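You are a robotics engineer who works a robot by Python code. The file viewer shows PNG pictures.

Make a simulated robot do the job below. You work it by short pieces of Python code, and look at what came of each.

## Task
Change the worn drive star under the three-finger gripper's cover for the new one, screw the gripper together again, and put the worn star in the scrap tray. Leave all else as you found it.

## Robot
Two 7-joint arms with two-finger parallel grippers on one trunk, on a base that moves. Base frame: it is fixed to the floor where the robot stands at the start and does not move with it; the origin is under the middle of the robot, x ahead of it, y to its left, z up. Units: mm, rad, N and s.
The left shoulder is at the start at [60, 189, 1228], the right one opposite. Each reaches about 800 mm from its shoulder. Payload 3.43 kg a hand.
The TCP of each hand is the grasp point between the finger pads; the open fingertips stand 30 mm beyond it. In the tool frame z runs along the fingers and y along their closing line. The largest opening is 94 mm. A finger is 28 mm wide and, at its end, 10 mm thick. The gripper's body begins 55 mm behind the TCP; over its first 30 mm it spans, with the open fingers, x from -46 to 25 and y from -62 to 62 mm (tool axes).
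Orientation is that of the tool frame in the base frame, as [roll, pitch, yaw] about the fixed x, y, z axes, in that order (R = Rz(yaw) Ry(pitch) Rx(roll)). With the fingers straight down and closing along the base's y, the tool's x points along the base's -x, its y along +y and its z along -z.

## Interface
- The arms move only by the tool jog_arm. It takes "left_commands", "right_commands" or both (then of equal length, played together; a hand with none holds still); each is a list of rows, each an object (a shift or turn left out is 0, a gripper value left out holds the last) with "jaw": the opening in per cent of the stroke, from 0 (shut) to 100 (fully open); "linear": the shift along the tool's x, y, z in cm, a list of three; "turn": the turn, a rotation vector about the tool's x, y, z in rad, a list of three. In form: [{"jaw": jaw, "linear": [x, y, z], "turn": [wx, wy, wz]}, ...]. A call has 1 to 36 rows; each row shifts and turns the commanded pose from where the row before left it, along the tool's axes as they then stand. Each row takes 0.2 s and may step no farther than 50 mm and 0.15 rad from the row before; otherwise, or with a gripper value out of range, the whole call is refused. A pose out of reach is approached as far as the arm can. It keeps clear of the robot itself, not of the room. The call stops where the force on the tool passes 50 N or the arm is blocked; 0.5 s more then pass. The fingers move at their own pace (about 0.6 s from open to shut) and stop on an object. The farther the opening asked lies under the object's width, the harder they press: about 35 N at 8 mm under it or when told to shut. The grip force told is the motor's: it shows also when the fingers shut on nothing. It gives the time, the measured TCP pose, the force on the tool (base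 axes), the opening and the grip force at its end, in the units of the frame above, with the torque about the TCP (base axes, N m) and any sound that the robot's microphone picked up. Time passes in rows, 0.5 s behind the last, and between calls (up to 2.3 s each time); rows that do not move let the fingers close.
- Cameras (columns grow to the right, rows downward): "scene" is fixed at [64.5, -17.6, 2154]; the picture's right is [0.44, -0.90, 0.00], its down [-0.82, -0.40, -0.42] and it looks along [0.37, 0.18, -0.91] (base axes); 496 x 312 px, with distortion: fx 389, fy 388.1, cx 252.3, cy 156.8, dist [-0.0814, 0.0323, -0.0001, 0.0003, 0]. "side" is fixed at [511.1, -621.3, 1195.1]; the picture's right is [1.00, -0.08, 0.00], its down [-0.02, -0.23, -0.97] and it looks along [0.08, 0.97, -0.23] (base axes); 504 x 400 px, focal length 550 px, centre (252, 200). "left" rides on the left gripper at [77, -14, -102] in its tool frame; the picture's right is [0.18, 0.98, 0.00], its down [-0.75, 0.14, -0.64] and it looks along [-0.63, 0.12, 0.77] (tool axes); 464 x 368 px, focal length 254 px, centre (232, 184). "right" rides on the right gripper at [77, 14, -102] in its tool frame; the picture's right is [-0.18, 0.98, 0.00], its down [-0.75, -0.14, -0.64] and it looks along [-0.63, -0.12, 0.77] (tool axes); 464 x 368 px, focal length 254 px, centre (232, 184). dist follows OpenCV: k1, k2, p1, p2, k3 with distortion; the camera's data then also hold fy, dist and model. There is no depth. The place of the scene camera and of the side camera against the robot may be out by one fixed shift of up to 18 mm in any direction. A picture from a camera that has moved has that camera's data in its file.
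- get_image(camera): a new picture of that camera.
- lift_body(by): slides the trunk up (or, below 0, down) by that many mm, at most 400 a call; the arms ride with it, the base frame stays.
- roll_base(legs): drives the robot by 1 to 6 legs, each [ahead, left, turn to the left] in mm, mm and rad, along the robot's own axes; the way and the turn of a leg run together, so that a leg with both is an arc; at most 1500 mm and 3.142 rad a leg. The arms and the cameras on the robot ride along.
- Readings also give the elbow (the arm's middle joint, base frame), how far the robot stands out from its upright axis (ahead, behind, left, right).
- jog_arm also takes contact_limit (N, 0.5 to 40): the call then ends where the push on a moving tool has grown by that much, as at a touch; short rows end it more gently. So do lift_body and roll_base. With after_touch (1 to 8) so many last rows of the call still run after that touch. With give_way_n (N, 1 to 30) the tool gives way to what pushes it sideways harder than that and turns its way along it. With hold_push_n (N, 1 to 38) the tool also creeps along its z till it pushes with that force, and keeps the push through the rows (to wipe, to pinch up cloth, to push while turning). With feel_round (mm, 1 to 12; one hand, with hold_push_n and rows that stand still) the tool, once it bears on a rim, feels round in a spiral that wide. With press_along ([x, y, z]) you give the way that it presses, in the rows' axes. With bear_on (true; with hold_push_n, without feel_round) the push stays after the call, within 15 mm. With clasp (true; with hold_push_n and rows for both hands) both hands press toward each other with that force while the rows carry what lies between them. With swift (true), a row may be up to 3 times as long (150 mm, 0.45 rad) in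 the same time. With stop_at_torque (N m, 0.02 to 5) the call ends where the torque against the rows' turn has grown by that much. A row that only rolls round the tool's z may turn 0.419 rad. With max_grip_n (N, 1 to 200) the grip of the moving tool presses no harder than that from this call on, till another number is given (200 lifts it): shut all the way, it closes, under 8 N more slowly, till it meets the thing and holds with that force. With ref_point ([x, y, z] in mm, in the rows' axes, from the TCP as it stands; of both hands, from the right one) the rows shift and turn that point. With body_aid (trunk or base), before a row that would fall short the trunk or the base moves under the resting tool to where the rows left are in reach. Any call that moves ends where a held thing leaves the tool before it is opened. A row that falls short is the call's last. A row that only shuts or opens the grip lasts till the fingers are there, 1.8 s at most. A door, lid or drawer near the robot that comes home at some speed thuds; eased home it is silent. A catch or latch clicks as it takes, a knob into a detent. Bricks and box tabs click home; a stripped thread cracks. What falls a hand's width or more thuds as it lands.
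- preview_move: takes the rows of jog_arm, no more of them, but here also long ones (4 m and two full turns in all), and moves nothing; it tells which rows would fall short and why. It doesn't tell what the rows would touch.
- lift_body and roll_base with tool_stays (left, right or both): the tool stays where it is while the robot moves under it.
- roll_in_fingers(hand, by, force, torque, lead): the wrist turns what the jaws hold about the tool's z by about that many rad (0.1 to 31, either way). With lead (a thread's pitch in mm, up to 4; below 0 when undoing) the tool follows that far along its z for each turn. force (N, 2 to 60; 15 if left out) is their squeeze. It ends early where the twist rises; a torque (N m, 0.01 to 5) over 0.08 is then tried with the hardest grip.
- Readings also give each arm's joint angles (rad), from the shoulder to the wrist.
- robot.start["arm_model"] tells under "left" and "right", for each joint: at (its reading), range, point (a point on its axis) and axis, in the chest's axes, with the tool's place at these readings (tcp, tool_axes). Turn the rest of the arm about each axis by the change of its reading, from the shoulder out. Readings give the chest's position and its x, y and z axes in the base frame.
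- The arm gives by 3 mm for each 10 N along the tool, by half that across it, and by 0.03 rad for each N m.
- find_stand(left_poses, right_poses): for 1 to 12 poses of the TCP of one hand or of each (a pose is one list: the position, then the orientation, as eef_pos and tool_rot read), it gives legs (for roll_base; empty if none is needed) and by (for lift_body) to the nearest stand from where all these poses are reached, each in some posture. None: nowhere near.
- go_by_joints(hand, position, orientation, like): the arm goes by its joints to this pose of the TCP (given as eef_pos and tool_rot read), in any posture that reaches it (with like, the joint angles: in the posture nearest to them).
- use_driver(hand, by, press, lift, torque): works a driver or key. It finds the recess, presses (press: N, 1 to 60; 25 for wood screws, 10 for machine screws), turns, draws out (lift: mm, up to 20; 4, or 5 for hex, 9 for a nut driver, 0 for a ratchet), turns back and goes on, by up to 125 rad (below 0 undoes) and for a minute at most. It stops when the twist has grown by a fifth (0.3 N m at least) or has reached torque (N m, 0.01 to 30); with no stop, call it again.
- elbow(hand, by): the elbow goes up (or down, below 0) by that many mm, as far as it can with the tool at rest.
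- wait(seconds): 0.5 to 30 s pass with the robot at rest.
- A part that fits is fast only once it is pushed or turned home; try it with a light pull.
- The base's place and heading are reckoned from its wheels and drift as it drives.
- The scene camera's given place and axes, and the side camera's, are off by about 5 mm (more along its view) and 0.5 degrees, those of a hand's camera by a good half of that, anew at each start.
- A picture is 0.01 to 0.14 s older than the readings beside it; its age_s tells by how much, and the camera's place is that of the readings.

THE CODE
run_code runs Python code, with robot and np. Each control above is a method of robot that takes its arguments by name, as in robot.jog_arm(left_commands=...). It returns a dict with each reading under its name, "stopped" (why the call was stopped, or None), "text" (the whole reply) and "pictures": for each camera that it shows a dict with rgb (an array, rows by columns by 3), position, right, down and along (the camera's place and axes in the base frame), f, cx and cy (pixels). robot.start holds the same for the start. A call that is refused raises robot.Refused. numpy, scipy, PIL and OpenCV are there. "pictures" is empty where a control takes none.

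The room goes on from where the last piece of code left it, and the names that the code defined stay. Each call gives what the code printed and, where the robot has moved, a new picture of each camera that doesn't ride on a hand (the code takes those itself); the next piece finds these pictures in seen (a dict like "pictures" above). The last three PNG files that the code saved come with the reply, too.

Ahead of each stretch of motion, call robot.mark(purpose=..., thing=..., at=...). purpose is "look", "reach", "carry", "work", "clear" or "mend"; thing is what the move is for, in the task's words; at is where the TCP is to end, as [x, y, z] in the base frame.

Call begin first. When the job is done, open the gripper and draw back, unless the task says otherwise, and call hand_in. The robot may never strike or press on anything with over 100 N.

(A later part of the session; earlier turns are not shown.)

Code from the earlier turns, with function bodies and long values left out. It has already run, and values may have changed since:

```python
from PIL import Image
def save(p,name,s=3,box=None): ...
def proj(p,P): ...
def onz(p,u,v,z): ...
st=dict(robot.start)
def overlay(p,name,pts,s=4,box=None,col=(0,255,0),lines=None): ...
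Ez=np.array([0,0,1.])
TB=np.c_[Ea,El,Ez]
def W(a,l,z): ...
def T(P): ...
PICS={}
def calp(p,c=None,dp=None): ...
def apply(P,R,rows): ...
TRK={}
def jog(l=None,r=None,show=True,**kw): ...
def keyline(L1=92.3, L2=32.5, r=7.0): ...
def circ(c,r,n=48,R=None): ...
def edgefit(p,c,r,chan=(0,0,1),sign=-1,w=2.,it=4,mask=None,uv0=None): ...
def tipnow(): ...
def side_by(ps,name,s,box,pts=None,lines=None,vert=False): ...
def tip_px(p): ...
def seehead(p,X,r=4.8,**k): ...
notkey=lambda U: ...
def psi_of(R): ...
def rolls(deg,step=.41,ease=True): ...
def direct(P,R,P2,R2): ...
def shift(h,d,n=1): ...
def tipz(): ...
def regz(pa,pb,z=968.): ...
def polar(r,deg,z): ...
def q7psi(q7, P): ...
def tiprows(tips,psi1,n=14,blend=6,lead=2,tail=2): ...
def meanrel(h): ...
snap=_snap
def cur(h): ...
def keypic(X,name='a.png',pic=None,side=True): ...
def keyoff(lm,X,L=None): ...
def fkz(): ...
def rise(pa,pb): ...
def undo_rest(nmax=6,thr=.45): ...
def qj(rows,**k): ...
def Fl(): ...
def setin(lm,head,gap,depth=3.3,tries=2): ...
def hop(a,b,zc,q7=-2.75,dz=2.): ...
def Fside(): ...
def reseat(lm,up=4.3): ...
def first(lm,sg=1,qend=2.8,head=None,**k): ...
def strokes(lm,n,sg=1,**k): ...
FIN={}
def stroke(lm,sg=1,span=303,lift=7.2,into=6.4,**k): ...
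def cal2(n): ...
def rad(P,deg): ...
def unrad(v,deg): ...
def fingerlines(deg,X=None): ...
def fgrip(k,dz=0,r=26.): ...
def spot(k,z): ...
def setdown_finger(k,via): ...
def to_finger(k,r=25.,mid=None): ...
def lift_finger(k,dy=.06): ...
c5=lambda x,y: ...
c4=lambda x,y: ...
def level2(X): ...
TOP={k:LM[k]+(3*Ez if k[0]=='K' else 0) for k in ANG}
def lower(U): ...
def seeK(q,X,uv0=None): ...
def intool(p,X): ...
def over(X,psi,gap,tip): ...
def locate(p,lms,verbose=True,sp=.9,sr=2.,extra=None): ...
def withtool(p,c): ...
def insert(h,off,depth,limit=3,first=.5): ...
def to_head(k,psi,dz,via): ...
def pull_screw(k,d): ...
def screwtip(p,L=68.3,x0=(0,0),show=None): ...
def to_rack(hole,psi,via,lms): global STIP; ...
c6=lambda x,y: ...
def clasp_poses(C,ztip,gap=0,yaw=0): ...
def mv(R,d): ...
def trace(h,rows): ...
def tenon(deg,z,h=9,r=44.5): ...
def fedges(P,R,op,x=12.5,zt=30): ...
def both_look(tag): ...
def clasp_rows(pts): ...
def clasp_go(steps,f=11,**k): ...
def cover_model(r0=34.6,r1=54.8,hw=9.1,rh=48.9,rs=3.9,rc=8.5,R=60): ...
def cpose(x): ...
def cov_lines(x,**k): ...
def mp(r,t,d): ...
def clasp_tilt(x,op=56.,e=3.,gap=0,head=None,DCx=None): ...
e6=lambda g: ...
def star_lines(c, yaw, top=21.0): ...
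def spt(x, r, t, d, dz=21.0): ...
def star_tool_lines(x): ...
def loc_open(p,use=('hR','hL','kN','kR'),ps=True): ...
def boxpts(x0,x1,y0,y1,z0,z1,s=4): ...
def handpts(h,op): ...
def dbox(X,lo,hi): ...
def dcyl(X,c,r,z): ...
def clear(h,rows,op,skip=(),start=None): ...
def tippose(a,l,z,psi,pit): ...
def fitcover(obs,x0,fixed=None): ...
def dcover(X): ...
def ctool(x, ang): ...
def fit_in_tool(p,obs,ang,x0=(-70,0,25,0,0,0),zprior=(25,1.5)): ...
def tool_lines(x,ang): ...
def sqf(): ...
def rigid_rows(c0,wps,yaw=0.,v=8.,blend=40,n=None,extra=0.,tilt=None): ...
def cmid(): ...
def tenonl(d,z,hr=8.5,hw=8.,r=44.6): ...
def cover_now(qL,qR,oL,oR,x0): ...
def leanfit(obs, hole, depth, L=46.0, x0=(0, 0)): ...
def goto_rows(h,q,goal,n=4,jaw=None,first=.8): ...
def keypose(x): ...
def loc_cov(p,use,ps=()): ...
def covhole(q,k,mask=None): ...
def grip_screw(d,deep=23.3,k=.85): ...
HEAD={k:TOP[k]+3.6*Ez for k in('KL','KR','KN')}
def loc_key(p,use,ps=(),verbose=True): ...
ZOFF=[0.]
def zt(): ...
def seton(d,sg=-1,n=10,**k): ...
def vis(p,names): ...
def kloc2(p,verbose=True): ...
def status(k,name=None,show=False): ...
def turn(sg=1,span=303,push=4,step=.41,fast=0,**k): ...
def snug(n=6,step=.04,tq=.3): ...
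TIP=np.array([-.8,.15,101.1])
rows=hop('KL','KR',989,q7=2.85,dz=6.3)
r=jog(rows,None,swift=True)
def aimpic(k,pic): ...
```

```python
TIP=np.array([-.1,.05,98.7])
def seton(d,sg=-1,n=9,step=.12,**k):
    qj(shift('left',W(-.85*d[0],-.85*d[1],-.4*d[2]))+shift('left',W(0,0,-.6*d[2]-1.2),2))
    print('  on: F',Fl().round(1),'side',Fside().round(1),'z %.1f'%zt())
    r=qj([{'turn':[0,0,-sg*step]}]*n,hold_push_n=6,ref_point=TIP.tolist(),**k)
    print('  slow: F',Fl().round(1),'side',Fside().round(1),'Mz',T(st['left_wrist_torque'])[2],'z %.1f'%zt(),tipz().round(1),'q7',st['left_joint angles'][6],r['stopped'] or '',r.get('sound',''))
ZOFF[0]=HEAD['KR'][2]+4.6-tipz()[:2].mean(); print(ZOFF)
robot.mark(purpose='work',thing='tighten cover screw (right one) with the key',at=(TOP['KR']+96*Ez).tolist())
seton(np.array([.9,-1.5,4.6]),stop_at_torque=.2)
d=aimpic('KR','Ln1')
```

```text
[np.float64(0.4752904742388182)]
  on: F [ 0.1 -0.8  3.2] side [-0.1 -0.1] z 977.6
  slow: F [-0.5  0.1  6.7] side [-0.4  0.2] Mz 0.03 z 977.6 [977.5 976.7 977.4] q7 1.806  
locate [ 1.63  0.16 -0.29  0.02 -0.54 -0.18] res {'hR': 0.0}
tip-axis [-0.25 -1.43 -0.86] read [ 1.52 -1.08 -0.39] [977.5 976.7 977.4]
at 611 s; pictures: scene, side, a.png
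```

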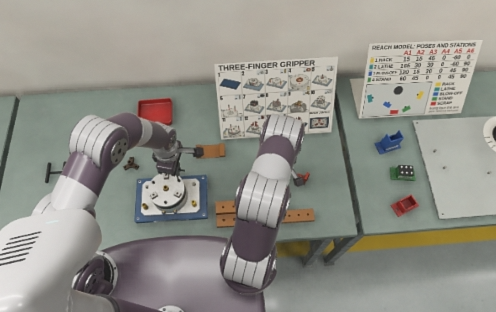

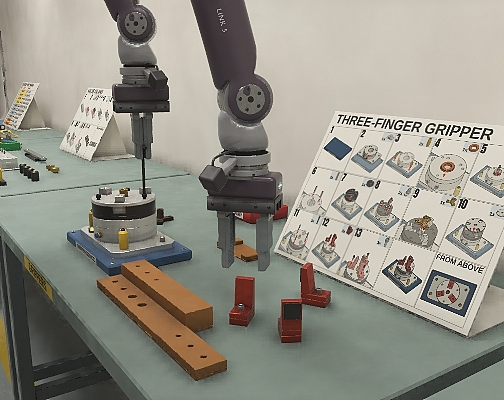

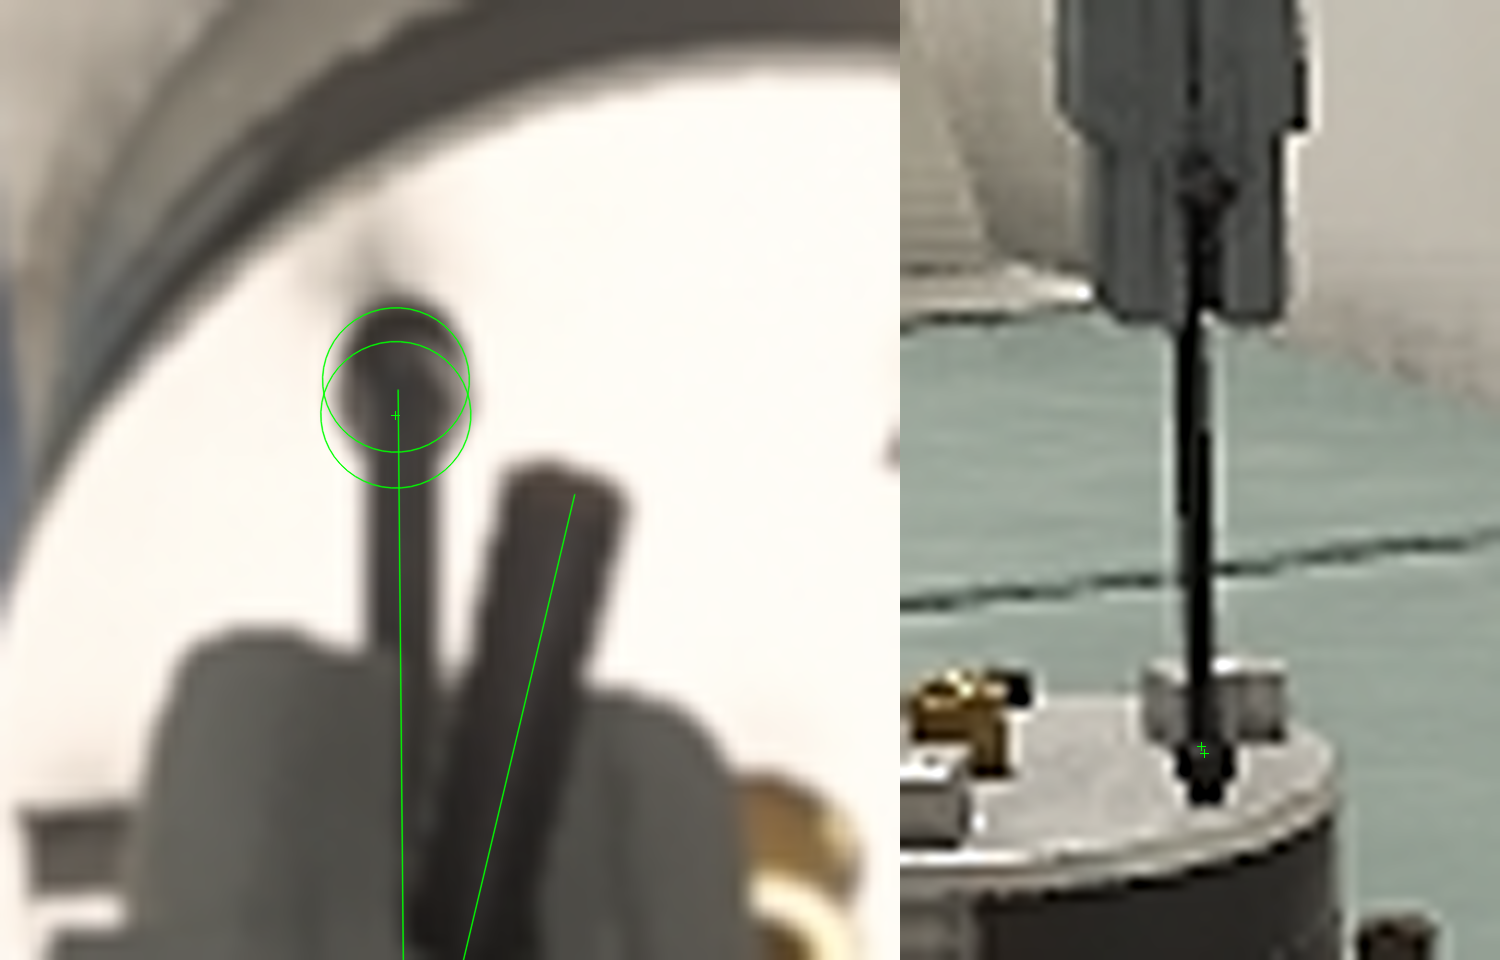

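```python
FIN.pop('KR',None)
ok=turn(-1,np.degrees(st['left_joint angles'][6]+2.82),push=5,stop_at_torque=.1)
d=aimpic('KR','Ln2'); print('zt',zt())
```

```text
| end: F [-0.2  1.6  5.1] side [-0.5  1.5] Mz 0.02 z [976.6 976.7 976.7] mean 976.64 tip [531.9 143. ] q7 -2.831 op 4.2 t 614.0  
locate [ 1.29  0.17  1.09 -1.16 -5.27 10.58] res {'p1': 0.1, 'p2': 0.4, 'p3': 0.1, 'hF': 0.2, 'hL': 0.4, 'hub': 0.3}
tip-axis [-0.2  -0.77 -1.19] read [ 0.9   0.26 -0.42] [976.6 976.7 976.7]
zt 977.1145458263325
at 614 s; pictures: scene, side, a.png
```

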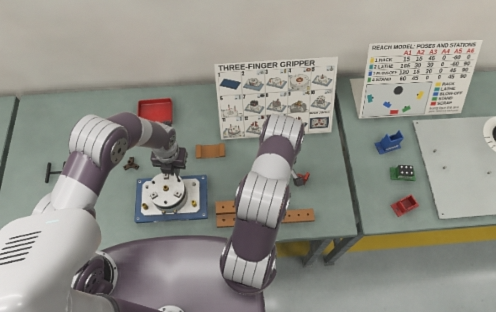

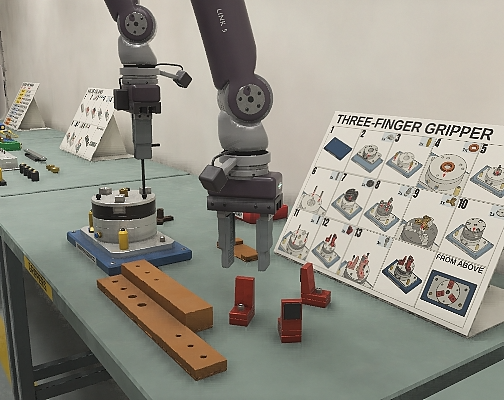

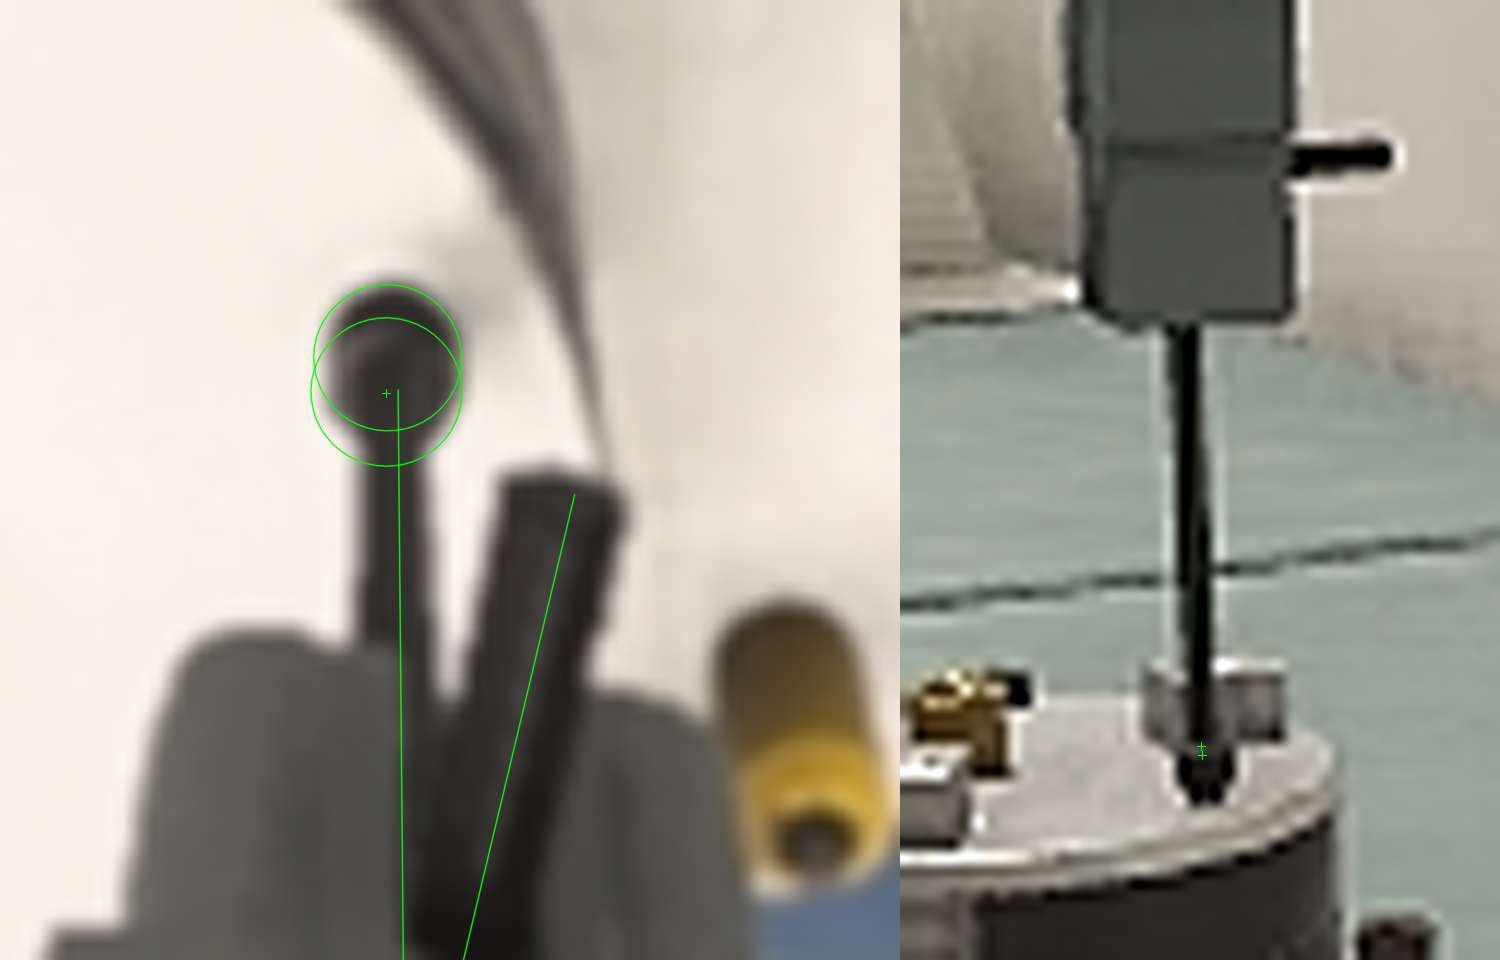

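```python
La=PICS['Ln2']
ok=stroke('KR',-1,span=324,lift=6,into=5.6,push=5,stop_at_torque=.1)
d=aimpic('KR','Ln3'); print('rise',rise(La,PICS['Ln3']))
```

```text
in: F [-0.5 -0.3  0.8] side [-0.  0.] z [974.5 974.6 976.5]  | end: F [-0.3  1.3  3.5] side [0.  0.7] Mz -0.02 z [972.  971.7 973.9] mean 971.86 tip [532.  143.8] q7 -2.843 op 4.2 t 621.8  
locate [ 0.97  0.15 -0.25  4.12 -1.93  4.5 ] res {'p1': 0.2, 'p2': 0.3, 'p3': 0.2, 'hF': 0.3, 'hL': 0.6, 'hub': 0.4}
tip-axis [-0.48 -0.28 -5.04] read [ 0.96  1.03 -5.37] [972.  971.7 973.9]
rise -3.7127965605379813
at 622 s; pictures: scene, side, a.png
```

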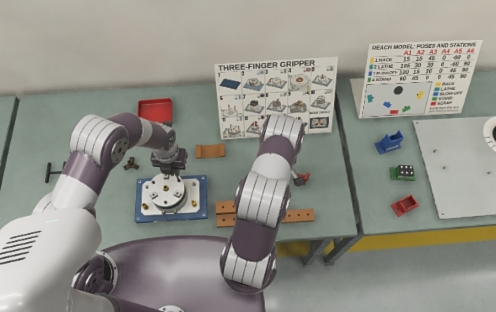

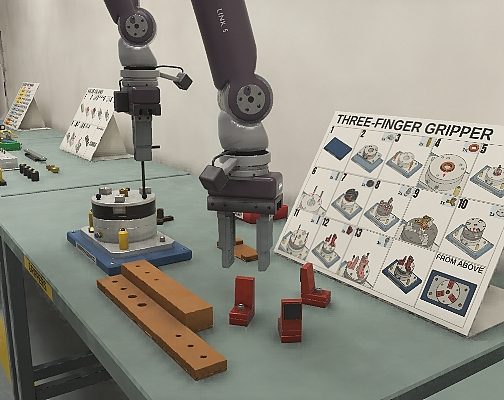

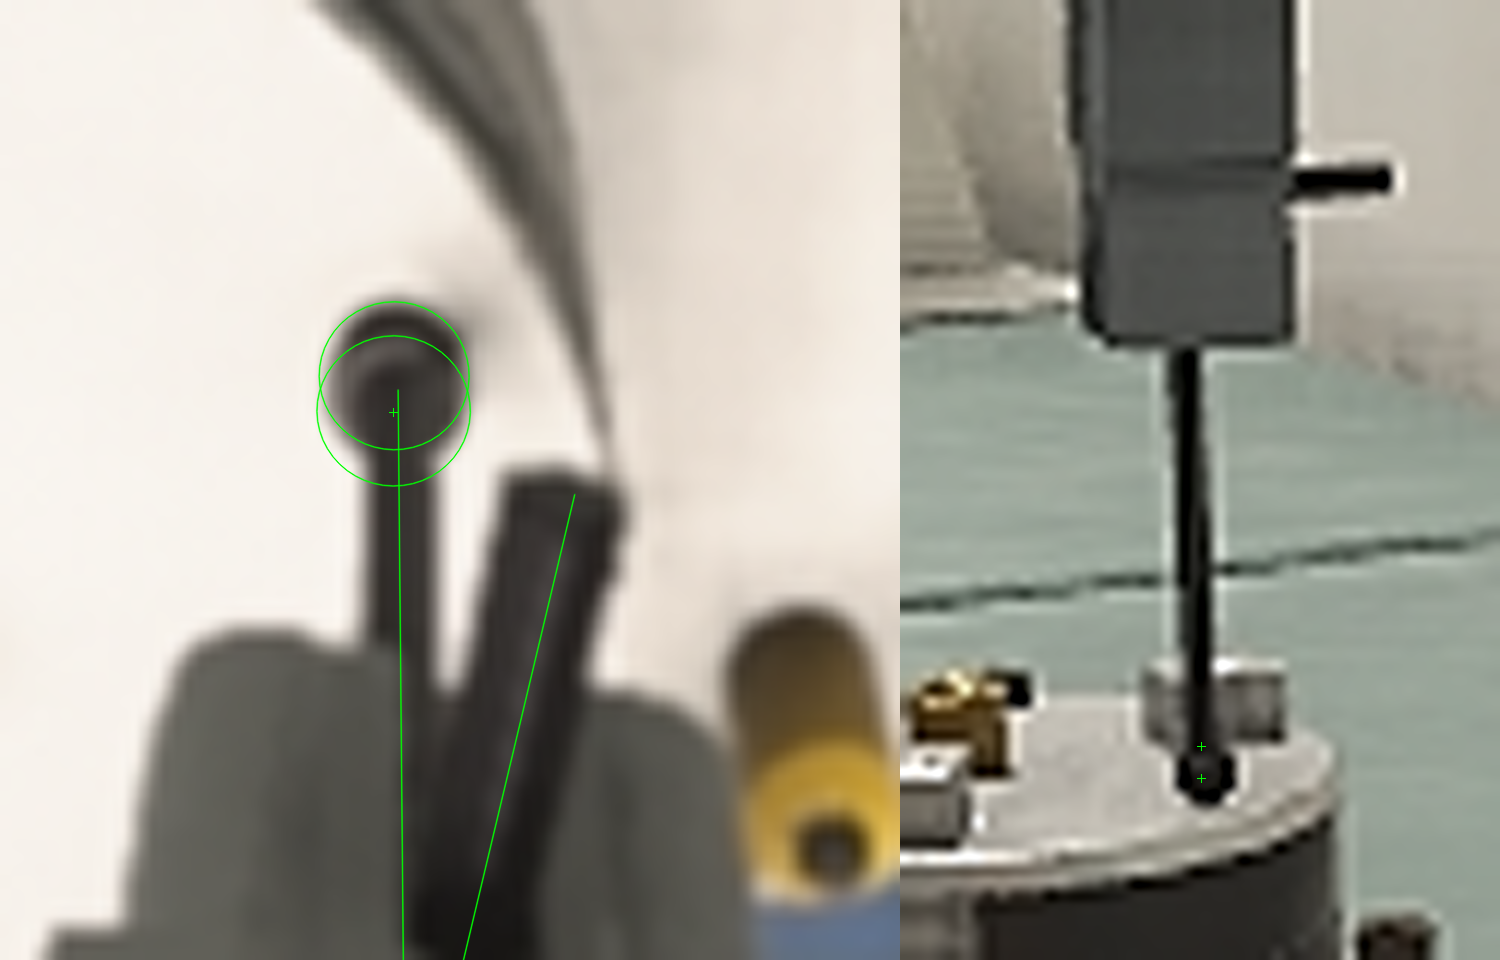

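```python
def reseat(lm,up=4.3):
    L=snap('left'); q=kloc2(L,False); P,R=q['tool']; d=T(P+R@TIP-TOP[lm])-np.array([-.3,-.4,0]); print('   located',d.round(2))
    d2=keyoff(lm,np.r_[TOP[lm][:2],tipnow()[2]+.7],L); d=(d+d2)/2
    qj([{'linear':[0,0,-up/10]}]+shift('left',W(-d[0],-d[1],0))+[{'linear':[0,0,up/20]}]*2)
    print('  reseat: F',Fl().round(1),'z',tipz().round(1)); return Fl()[2]<7.5
def drive(lm,n,**k):
    pa=snap('left',n=3)
    for i in range(n):
        ok=stroke(lm,-1,span=302,lift=6.4,into=5.6,stop_at_torque=.1,**k)
        if not ok: return i
        pb=snap('left',n=3); print('      rise %.2f'%rise(pa,pb)); pa=pb
    return n
print(drive('KR',3))
d=aimpic('KR','Ln4')
```

```text
in: F [-0.6 -0.   1.5] side [-0.6  0.2] z [972.  972.4 973.8]  | end: F [-0.1 -0.6  2.9] side [-0.2 -0.3] Mz -0.01 z [971.8 971.8 973.1] mean 971.78 tip [532.  143.1] q7 -2.843 op 4.2 t 629.1  
      rise -0.73
  in: F [-1.1  0.4  0. ] side [-0.9  0.1] z [971.7 971.5 973.2]  | end: F [-0.6 -1.   2.2] side [-0.4 -1.4] Mz 0.04 z [972.1 971.6 972.6] mean 971.86 tip [531.8 144. ] q7 -2.859 op 4.2 t 636.6  
      rise -0.80
  in: F [0.5 0.2 1.2] side [ 0.5 -0.1] z [970.9 970.9 972.9]  | end: F [ 0.1  0.8 -0.2] side [-0.   0.5] Mz -0.08 z [970.2 970.2 971.9] mean 970.21 tip [531.8 143.9] q7 -1.414 op 4.2 t 643.9 stopped in row 12 (left hand): the torque grew by the amount asked; the commanded pose is now the measured one 
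2
locate [-1.35  1.54  0.16 -0.78 -0.46 -1.8 ] res {'p1': 0.3, 'p2': 0.1, 'hF': 1.2, 'hR': 0.3, 'hub': 0.4}
tip-axis [-0.36  0.09 -6.07] read [ 0.82  1.16 -6.88] [970.2 970.2 971.9]
at 644 s; pictures: scene, side, a.png
```

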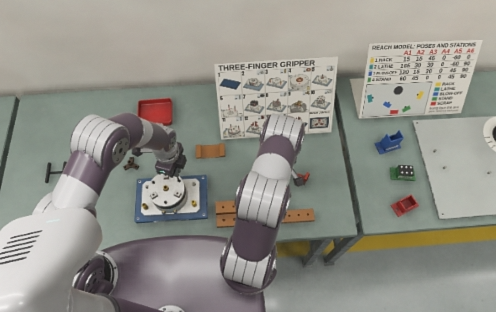

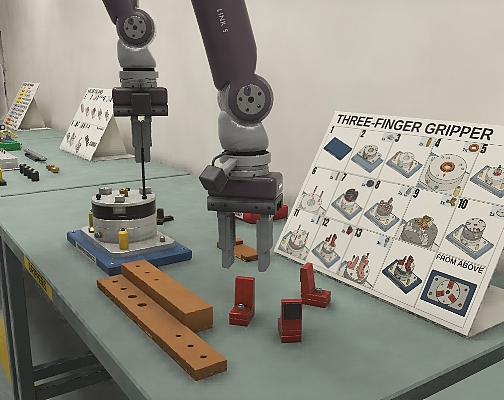

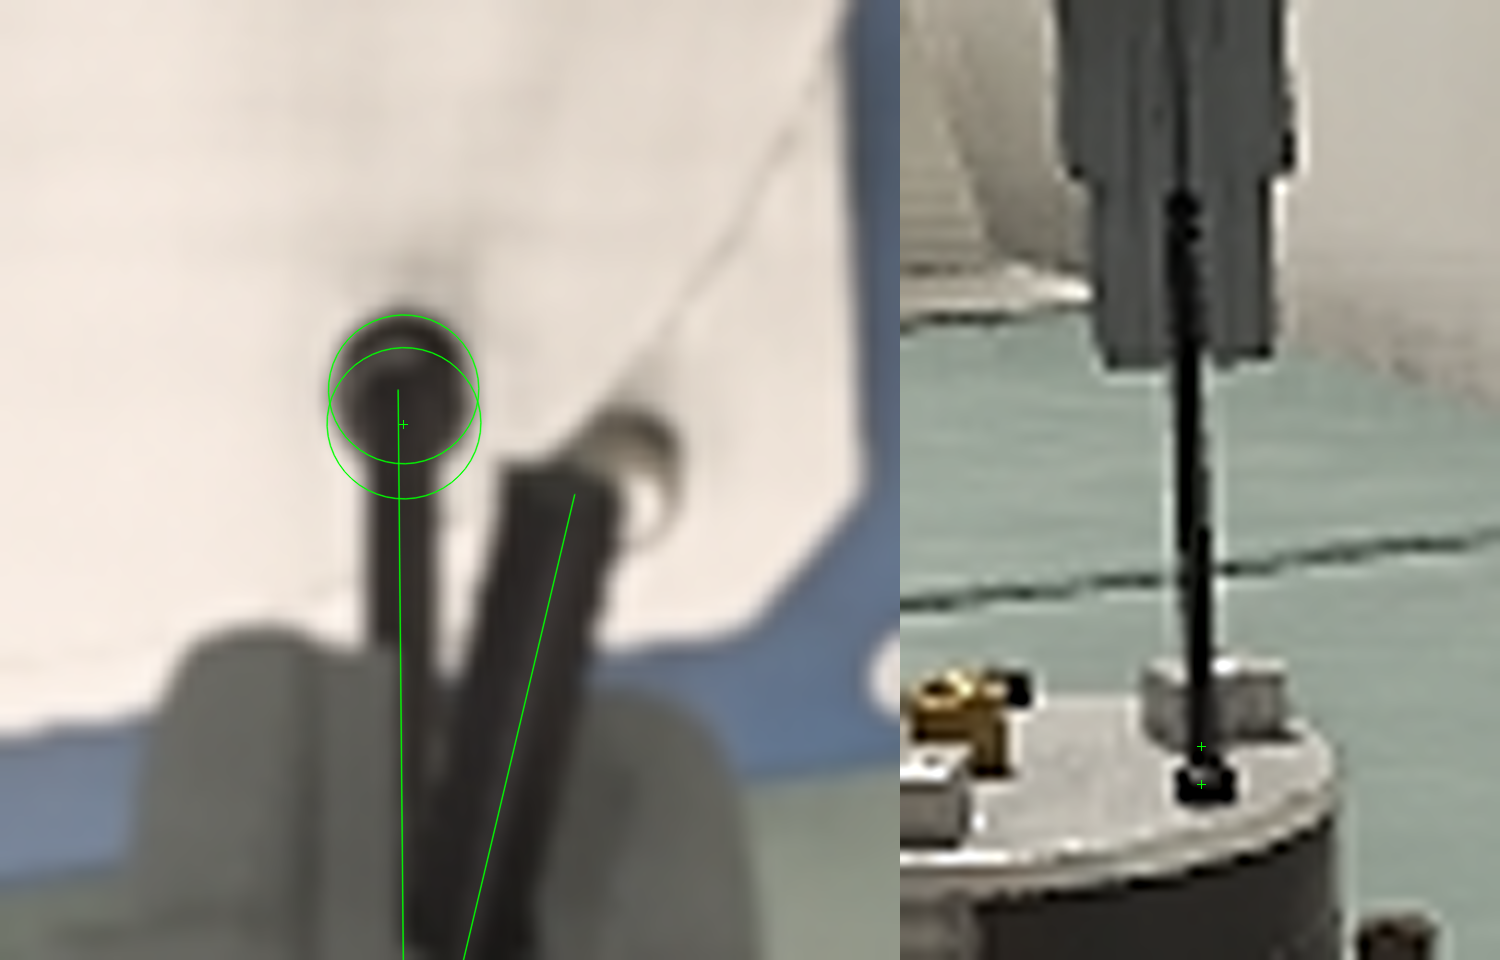

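```python
def snug(n=20,step=.07,tq=.3):
    q0=st['left_joint angles'][6]; n=min(n,int((q0+2.88)/step)); m0=T(st['left_wrist_torque'])[2]
    r=qj([{'turn':[0,0,step]}]*n,ref_point=TIP.tolist(),hold_push_n=4,stop_at_torque=tq-min(0,m0+.02))
    print('  snug: n',n,'F',Fl().round(1),'M',T(st['left_wrist_torque']),'q7',q0,'->',st['left_joint angles'][6],'op',st['left_opening'],'gf',st['left_finger_force'],'t',r['t'],r['stopped'] or '',r.get('sound',''))
    return r
r=snug()
```

```text
snug: n 20 F [ 0.2 -0.7  3.8] M [-0.19  0.03  0.28] q7 -1.414 -> -2.815 op 4.4 gf 35.1 t 650.7
at 651 s; pictures: scene, side
```

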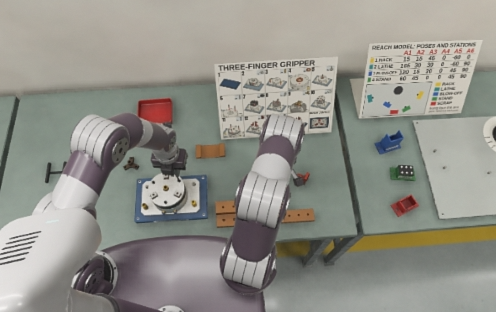

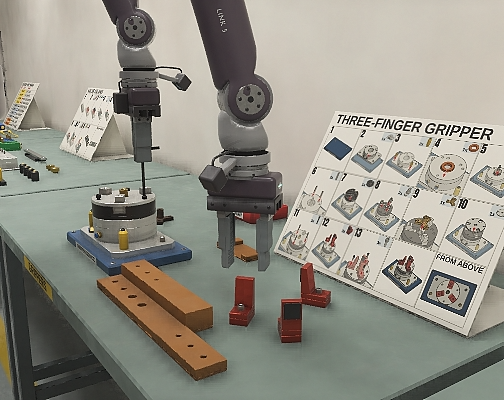

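```python
def unwind_hop(a,b,zc,dz,q7=2.85):
    pre=[{'linear':[0,0,-.06],'turn':[0,0,-.05]}]
    keep=TRK['left']['cmd']; TRK['left']['cmd']=apply(*keep,pre)
    rows=pre+hop(a,b,zc,q7=q7-.05,dz=dz); TRK['left']['cmd']=keep
    return rows
rows=unwind_hop('KR','KN',988,6.8)
print(trace('left',rows).round(0)[:,2]-98.7)
robot.mark(purpose='reach',thing='key to the cover screw (near one)',at=(HEAD['KN']+101*Ez).tolist())
r=jog(rows,None,swift=True)
d=aimpic('KN','Lo0')
```

```text
[970.3 973.3 978.3 984.3 988.3 988.3 988.3 988.3 988.3 988.3 988.3 988.3 988.3 988.3 988.3 988.3 988.3 988.3 988.3 988.3 987.3 982.3 980.3]
t 655.6 stopped: None {}
  left [ 458.99  185.35 1079.23] tilt [-1. -2.] psi 134.2 | -cmd [ 0.6  0.1 -0. ] | F [-0.3  0.2 -0.9] M [0.03 0.01 0.  ] op 4.5 gf 34.3 q [-0.457, 0.262, 0.71, 1.923, 0.005, 0.244, 2.786]
locate [ 1.4   1.69 -0.31 -1.55  1.89 -1.2 ] res {'p3': 0.2, 'p4': 0.2, 'hR': 0.3, 'hL': 0.0, 'hub': 0.1}
tip-axis [-0.34 -0.26  4.59] read [1.14 0.08 3.26] [980.4 980.5 982. ]
at 656 s; pictures: scene, side, a.png
```

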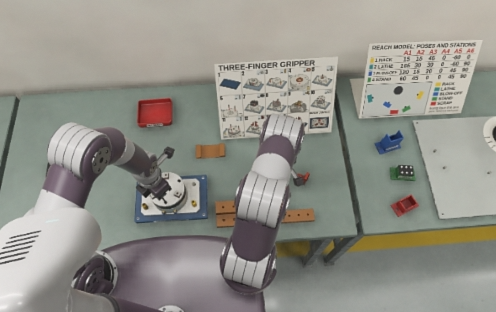

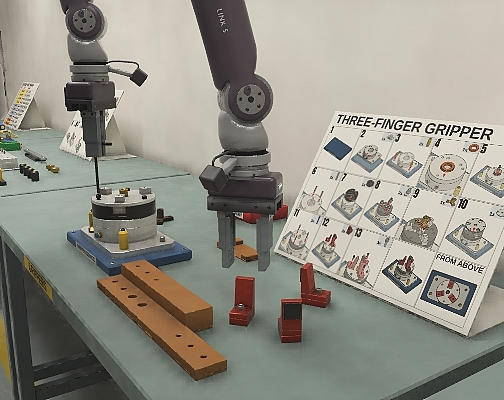

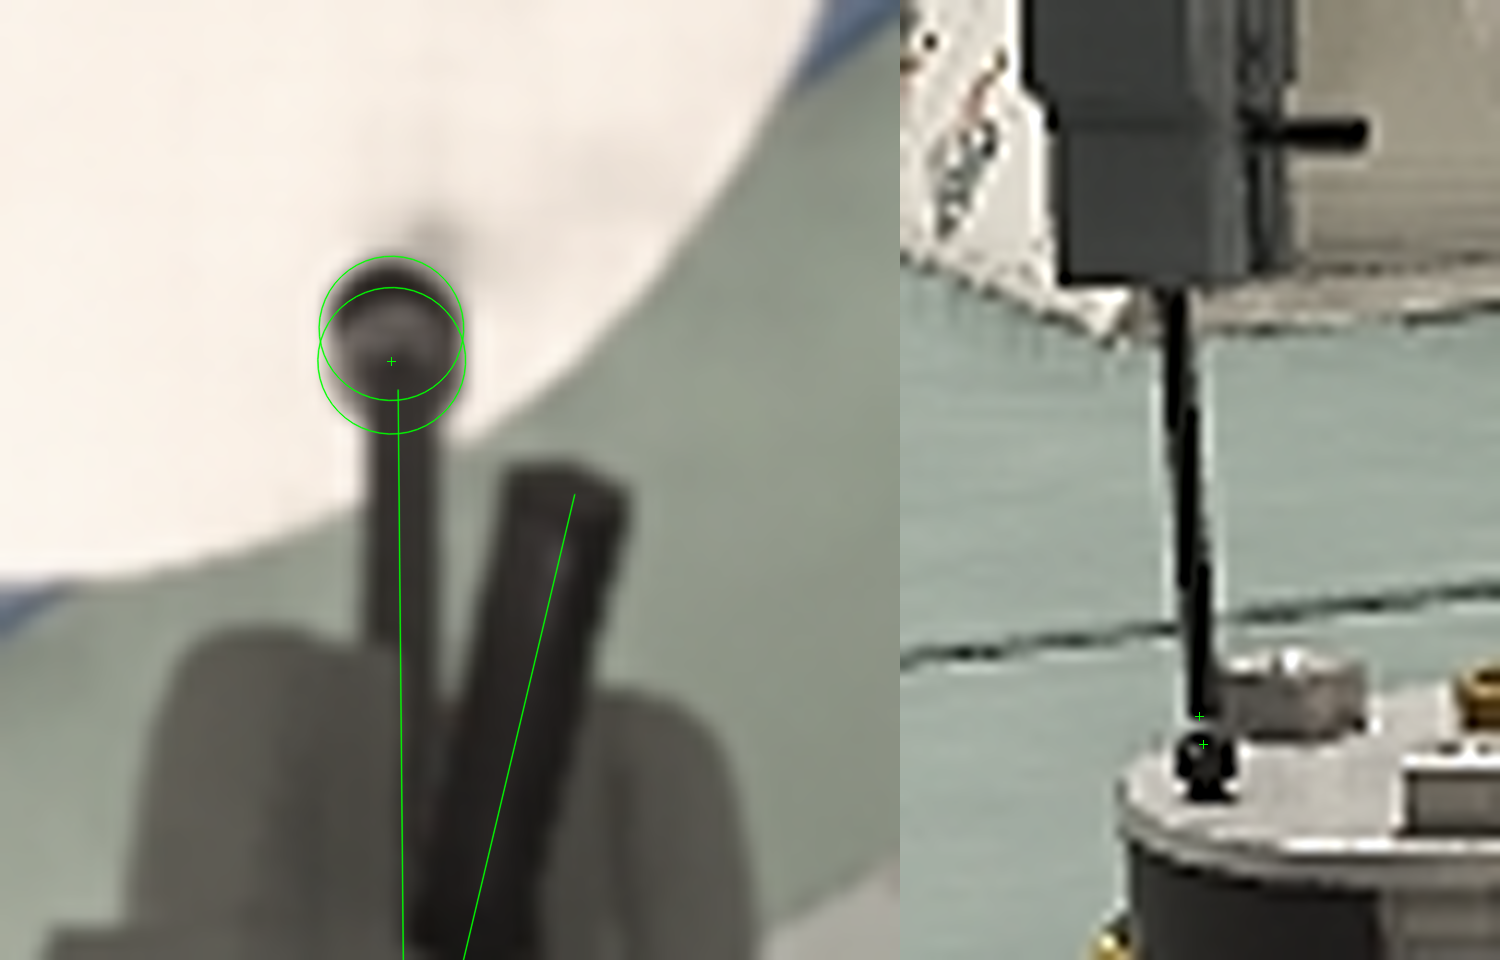

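```python
ZOFF[0]=HEAD['KN'][2]+4.6-tipz()[:2].mean()
robot.mark(purpose='work',thing='tighten cover screw (near one) with the key',at=(TOP['KN']+96*Ez).tolist())
def start(lm,d,qend=2.83):
    qj(shift('left',W(-.85*d[0],-.85*d[1],-.4*d[2]))+shift('left',W(0,0,-.6*d[2]-.8),2))
    print('  on: F',Fl().round(1),'side',Fside().round(1),'z %.1f'%zt(),end='')
    return turn(-1,np.degrees(st['left_joint angles'][6]+qend),push=5,stop_at_torque=.1)
ok=start('KN',np.array([-.3,-.2,4.5]))
La,d=status('KN','Lo1'); print('zt',zt())
d=aimpic('KN','Lo1')
```

```text
on: F [ 0.5 -0.6  0.5] side [ 0.3 -0.7] z 976.8 | end: F [ 1.5 -0.2  2.4] side [ 1.5 -0.2] Mz 0.05 z [972.  972.5 974.6] mean 972.27 tip [458.  186.3] q7 -2.81 op 4.5 t 660.2  
   located tip-TOP [-0.72  0.49 -0.22]
zt 973.6705159950283
locate [ 0.59  1.2   0.37 -0.99 -1.35  4.45] res {'p1': 0.6, 'p4': 0.2, 'hR': 0.2, 'hL': 0.1, 'hub': 0.1}
tip-axis [-0.71  0.5  -3.8 ] read [ 0.3   1.21 -4.74] [972.  972.5 974.6]
at 660 s; pictures: scene, side, a.png
```

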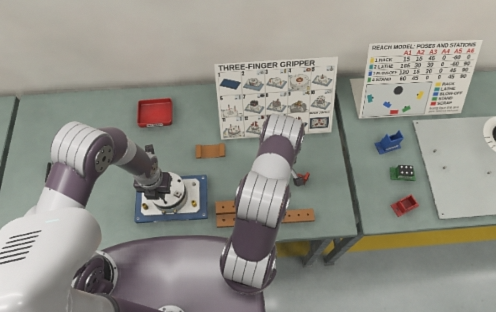

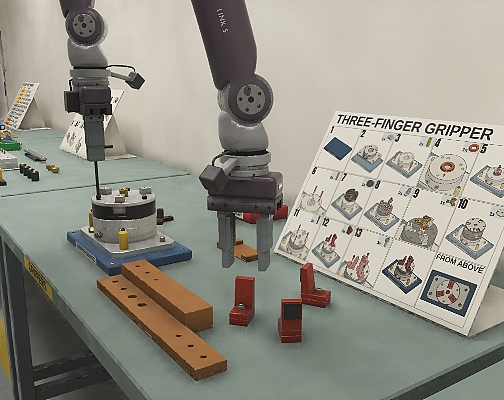

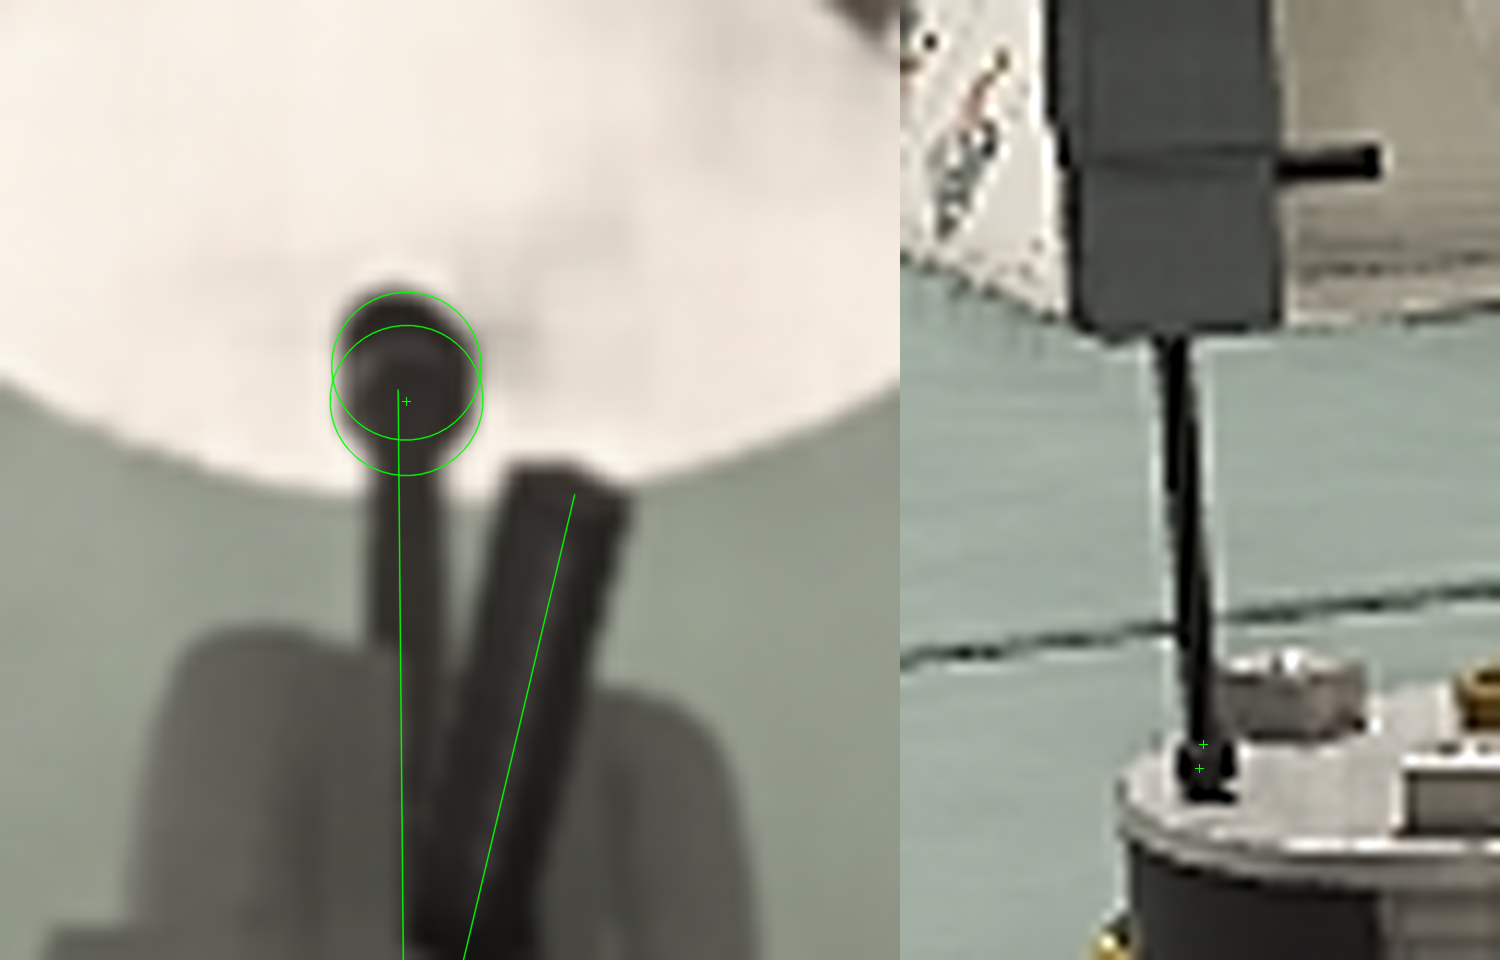

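```python
n=drive('KN',3); print(n)
def last(lm,qend=2.97,tq=.28,fast=200):
    f=Fside(); f=.75*FIN[lm]+.25*f if lm in FIN else f
    c=np.clip(.35*f,-.8,.8); R=TRK['left']['cmd'][1]
    qj([{'linear':[0,0,-.32]},{'linear':(R.T@W(c[0],c[1],3.2)/10).tolist()}]+rolls(302)+[{'linear':[0,0,.187]}]*3,ref_point=TIP.tolist()); F=Fl()
    print('  in: F',F.round(1),'side',Fside().round(1),'z',tipz().round(1),st['stopped'] or '',end='')
    if F[2]>7.5 and not reseat(lm): return None
    return turn(-1,np.degrees(st['left_joint angles'][6]+qend),step=.14,fast=fast,stop_at_torque=tq)
if n==3: print(last('KN'))
d=aimpic('KN','Lo2')
```

```text
in: F [-0.6 -0.2  1. ] side [-0.3 -0.3] z [973.2 973.5 974.5]  | end: F [-0.3 -0.7  5.8] side [-0.2 -0.4] Mz -0.01 z [972.2 972.5 974. ] mean 972.37 tip [457.9 186.5] q7 -2.819 op 4.5 t 667.4  
      rise -1.00
  in: F [0.2 1.2 0.7] side [1.1 0.1] z [974.3 974.1 972.9]  | end: F [1.2 0.1 3. ] side [ 1.3 -0.2] Mz 0.01 z [971.7 971.1 971.7] mean 971.39 tip [458.7 185.5] q7 -2.81 op 4.5 t 675.0  
      rise -0.80
  in: F [ 1.8 -0.1  1.8] side [ 1.8 -0.4] z [971.7 971.8 972. ]  | end: F [ 1.1 -0.9  2.7] side [ 1.1 -0.5] Mz -0.02 z [970.6 970.8 971. ] mean 970.70 tip [456.8 185.9] q7 -2.831 op 4.5 t 682.5  
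      rise -0.79
3
  in: F [-1.4  1.5 12.5] side [-1.2  1.7] z [974.7 974.4 975.2]    located [-1.53  0.96  1.53]
  seen tip-head [-1.35  0.72 -0.7 ] dr -0.02
  reseat: F [-1.2  1.8  2.7] z [970.8 971.  972.4]
 | end: F [-0.8  1.5 -0.4] side [-0.5  1.4] Mz 0.04 z [969.7 969.6 971.5] mean 969.66 tip [458.6 184.6] q7 -2.724 op 4.5 t 695.0 stopped in row 23 (left hand): the torque grew by the amount asked; the commanded pose is now the measured one 
False
locate [ 0.41  2.    0.31 -2.3  -0.19 -0.23] res {'p1': 0.4, 'p4': 0.1, 'hR': 0.5, 'hL': 0.1, 'hub': 0.1}
tip-axis [-0.28 -0.83 -6.85] read [ 0.93 -0.53 -7.64] [969.7 969.6 971.5]
at 695 s; pictures: scene, side, a.png
```

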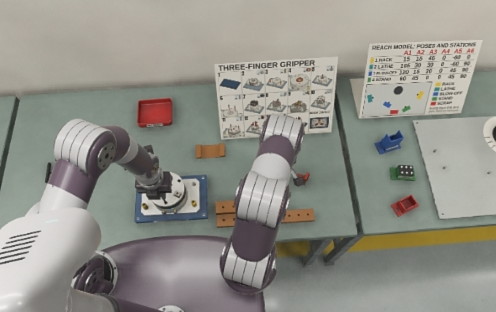

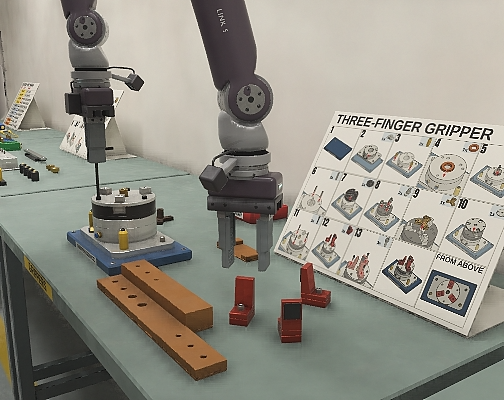

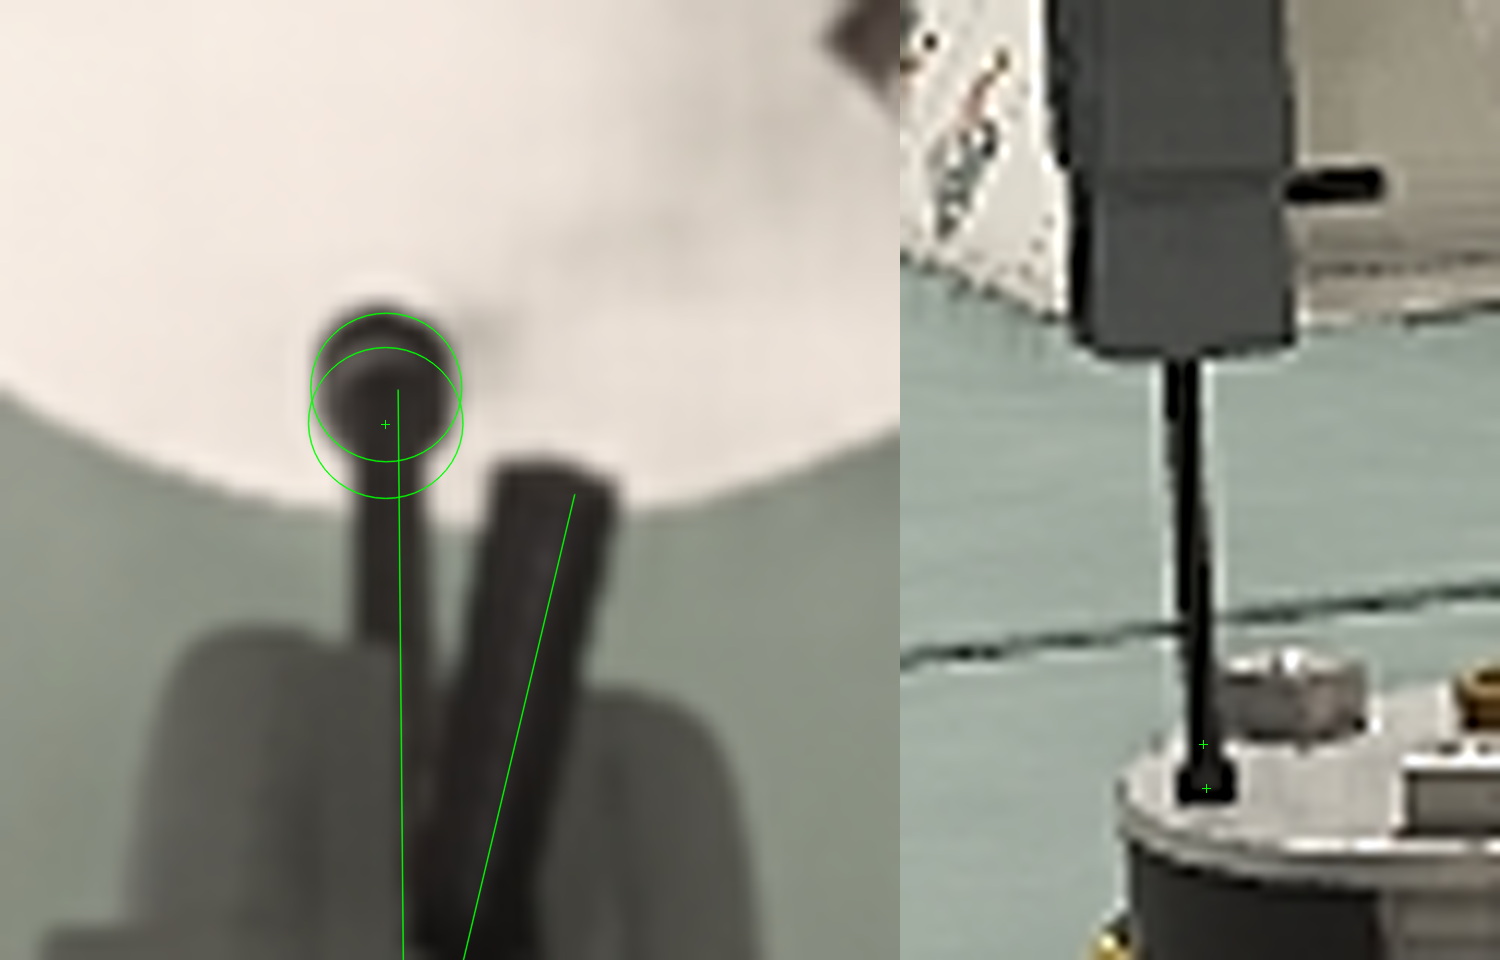

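```python
p=snap('right','RF1',n=8); q=calp(p)
def finger_at(S,hd,z0=860.):
    """finger's frame: screw axis at S (xy), foot pointing to heading hd, foot's underside at z0"""
    c,s=np.cos(np.radians(hd)),np.sin(np.radians(hd))
    return lambda v:(np.r_[S[:2],z0]+(lambda v:np.c_[c*(v[:,0]-44.5)-s*v[:,1],s*(v[:,0]-44.5)+c*v[:,1],v[:,2]-971])(np.atleast_2d(np.array(v,float)))@TB.T)
PROF=[(20.5,971),(58.3,971),(58.3,987.5),(34.3,987.5),(28.7,1027.5),(20.5,1027.5),(20.5,971)]
def flines(f,hw=13.):
    return [f([(r,s*hw,z) for r,z in PROF]) for s in(1,-1)]+[f([(r,hw,z),(r,-hw,z)]) for r,z in PROF]
uv,dr=edgefit(q,onz(q,230,75,882.5),4.7,(0,.3,1),-1,w=2.5); S=onz(q,*uv,882.5); print(T(S),dr)
f=finger_at(S,220)
overlay(q,'a.png',[S],8,(180,25,290,150),lines=flines(f)+[circ(S,5)])
save(p,'b.png',8,(180,25,290,150))
```

```text
[ 522.31 -205.    882.5 ] -0.14772150762696043
at 695 s; pictures: a.png, b.png
```

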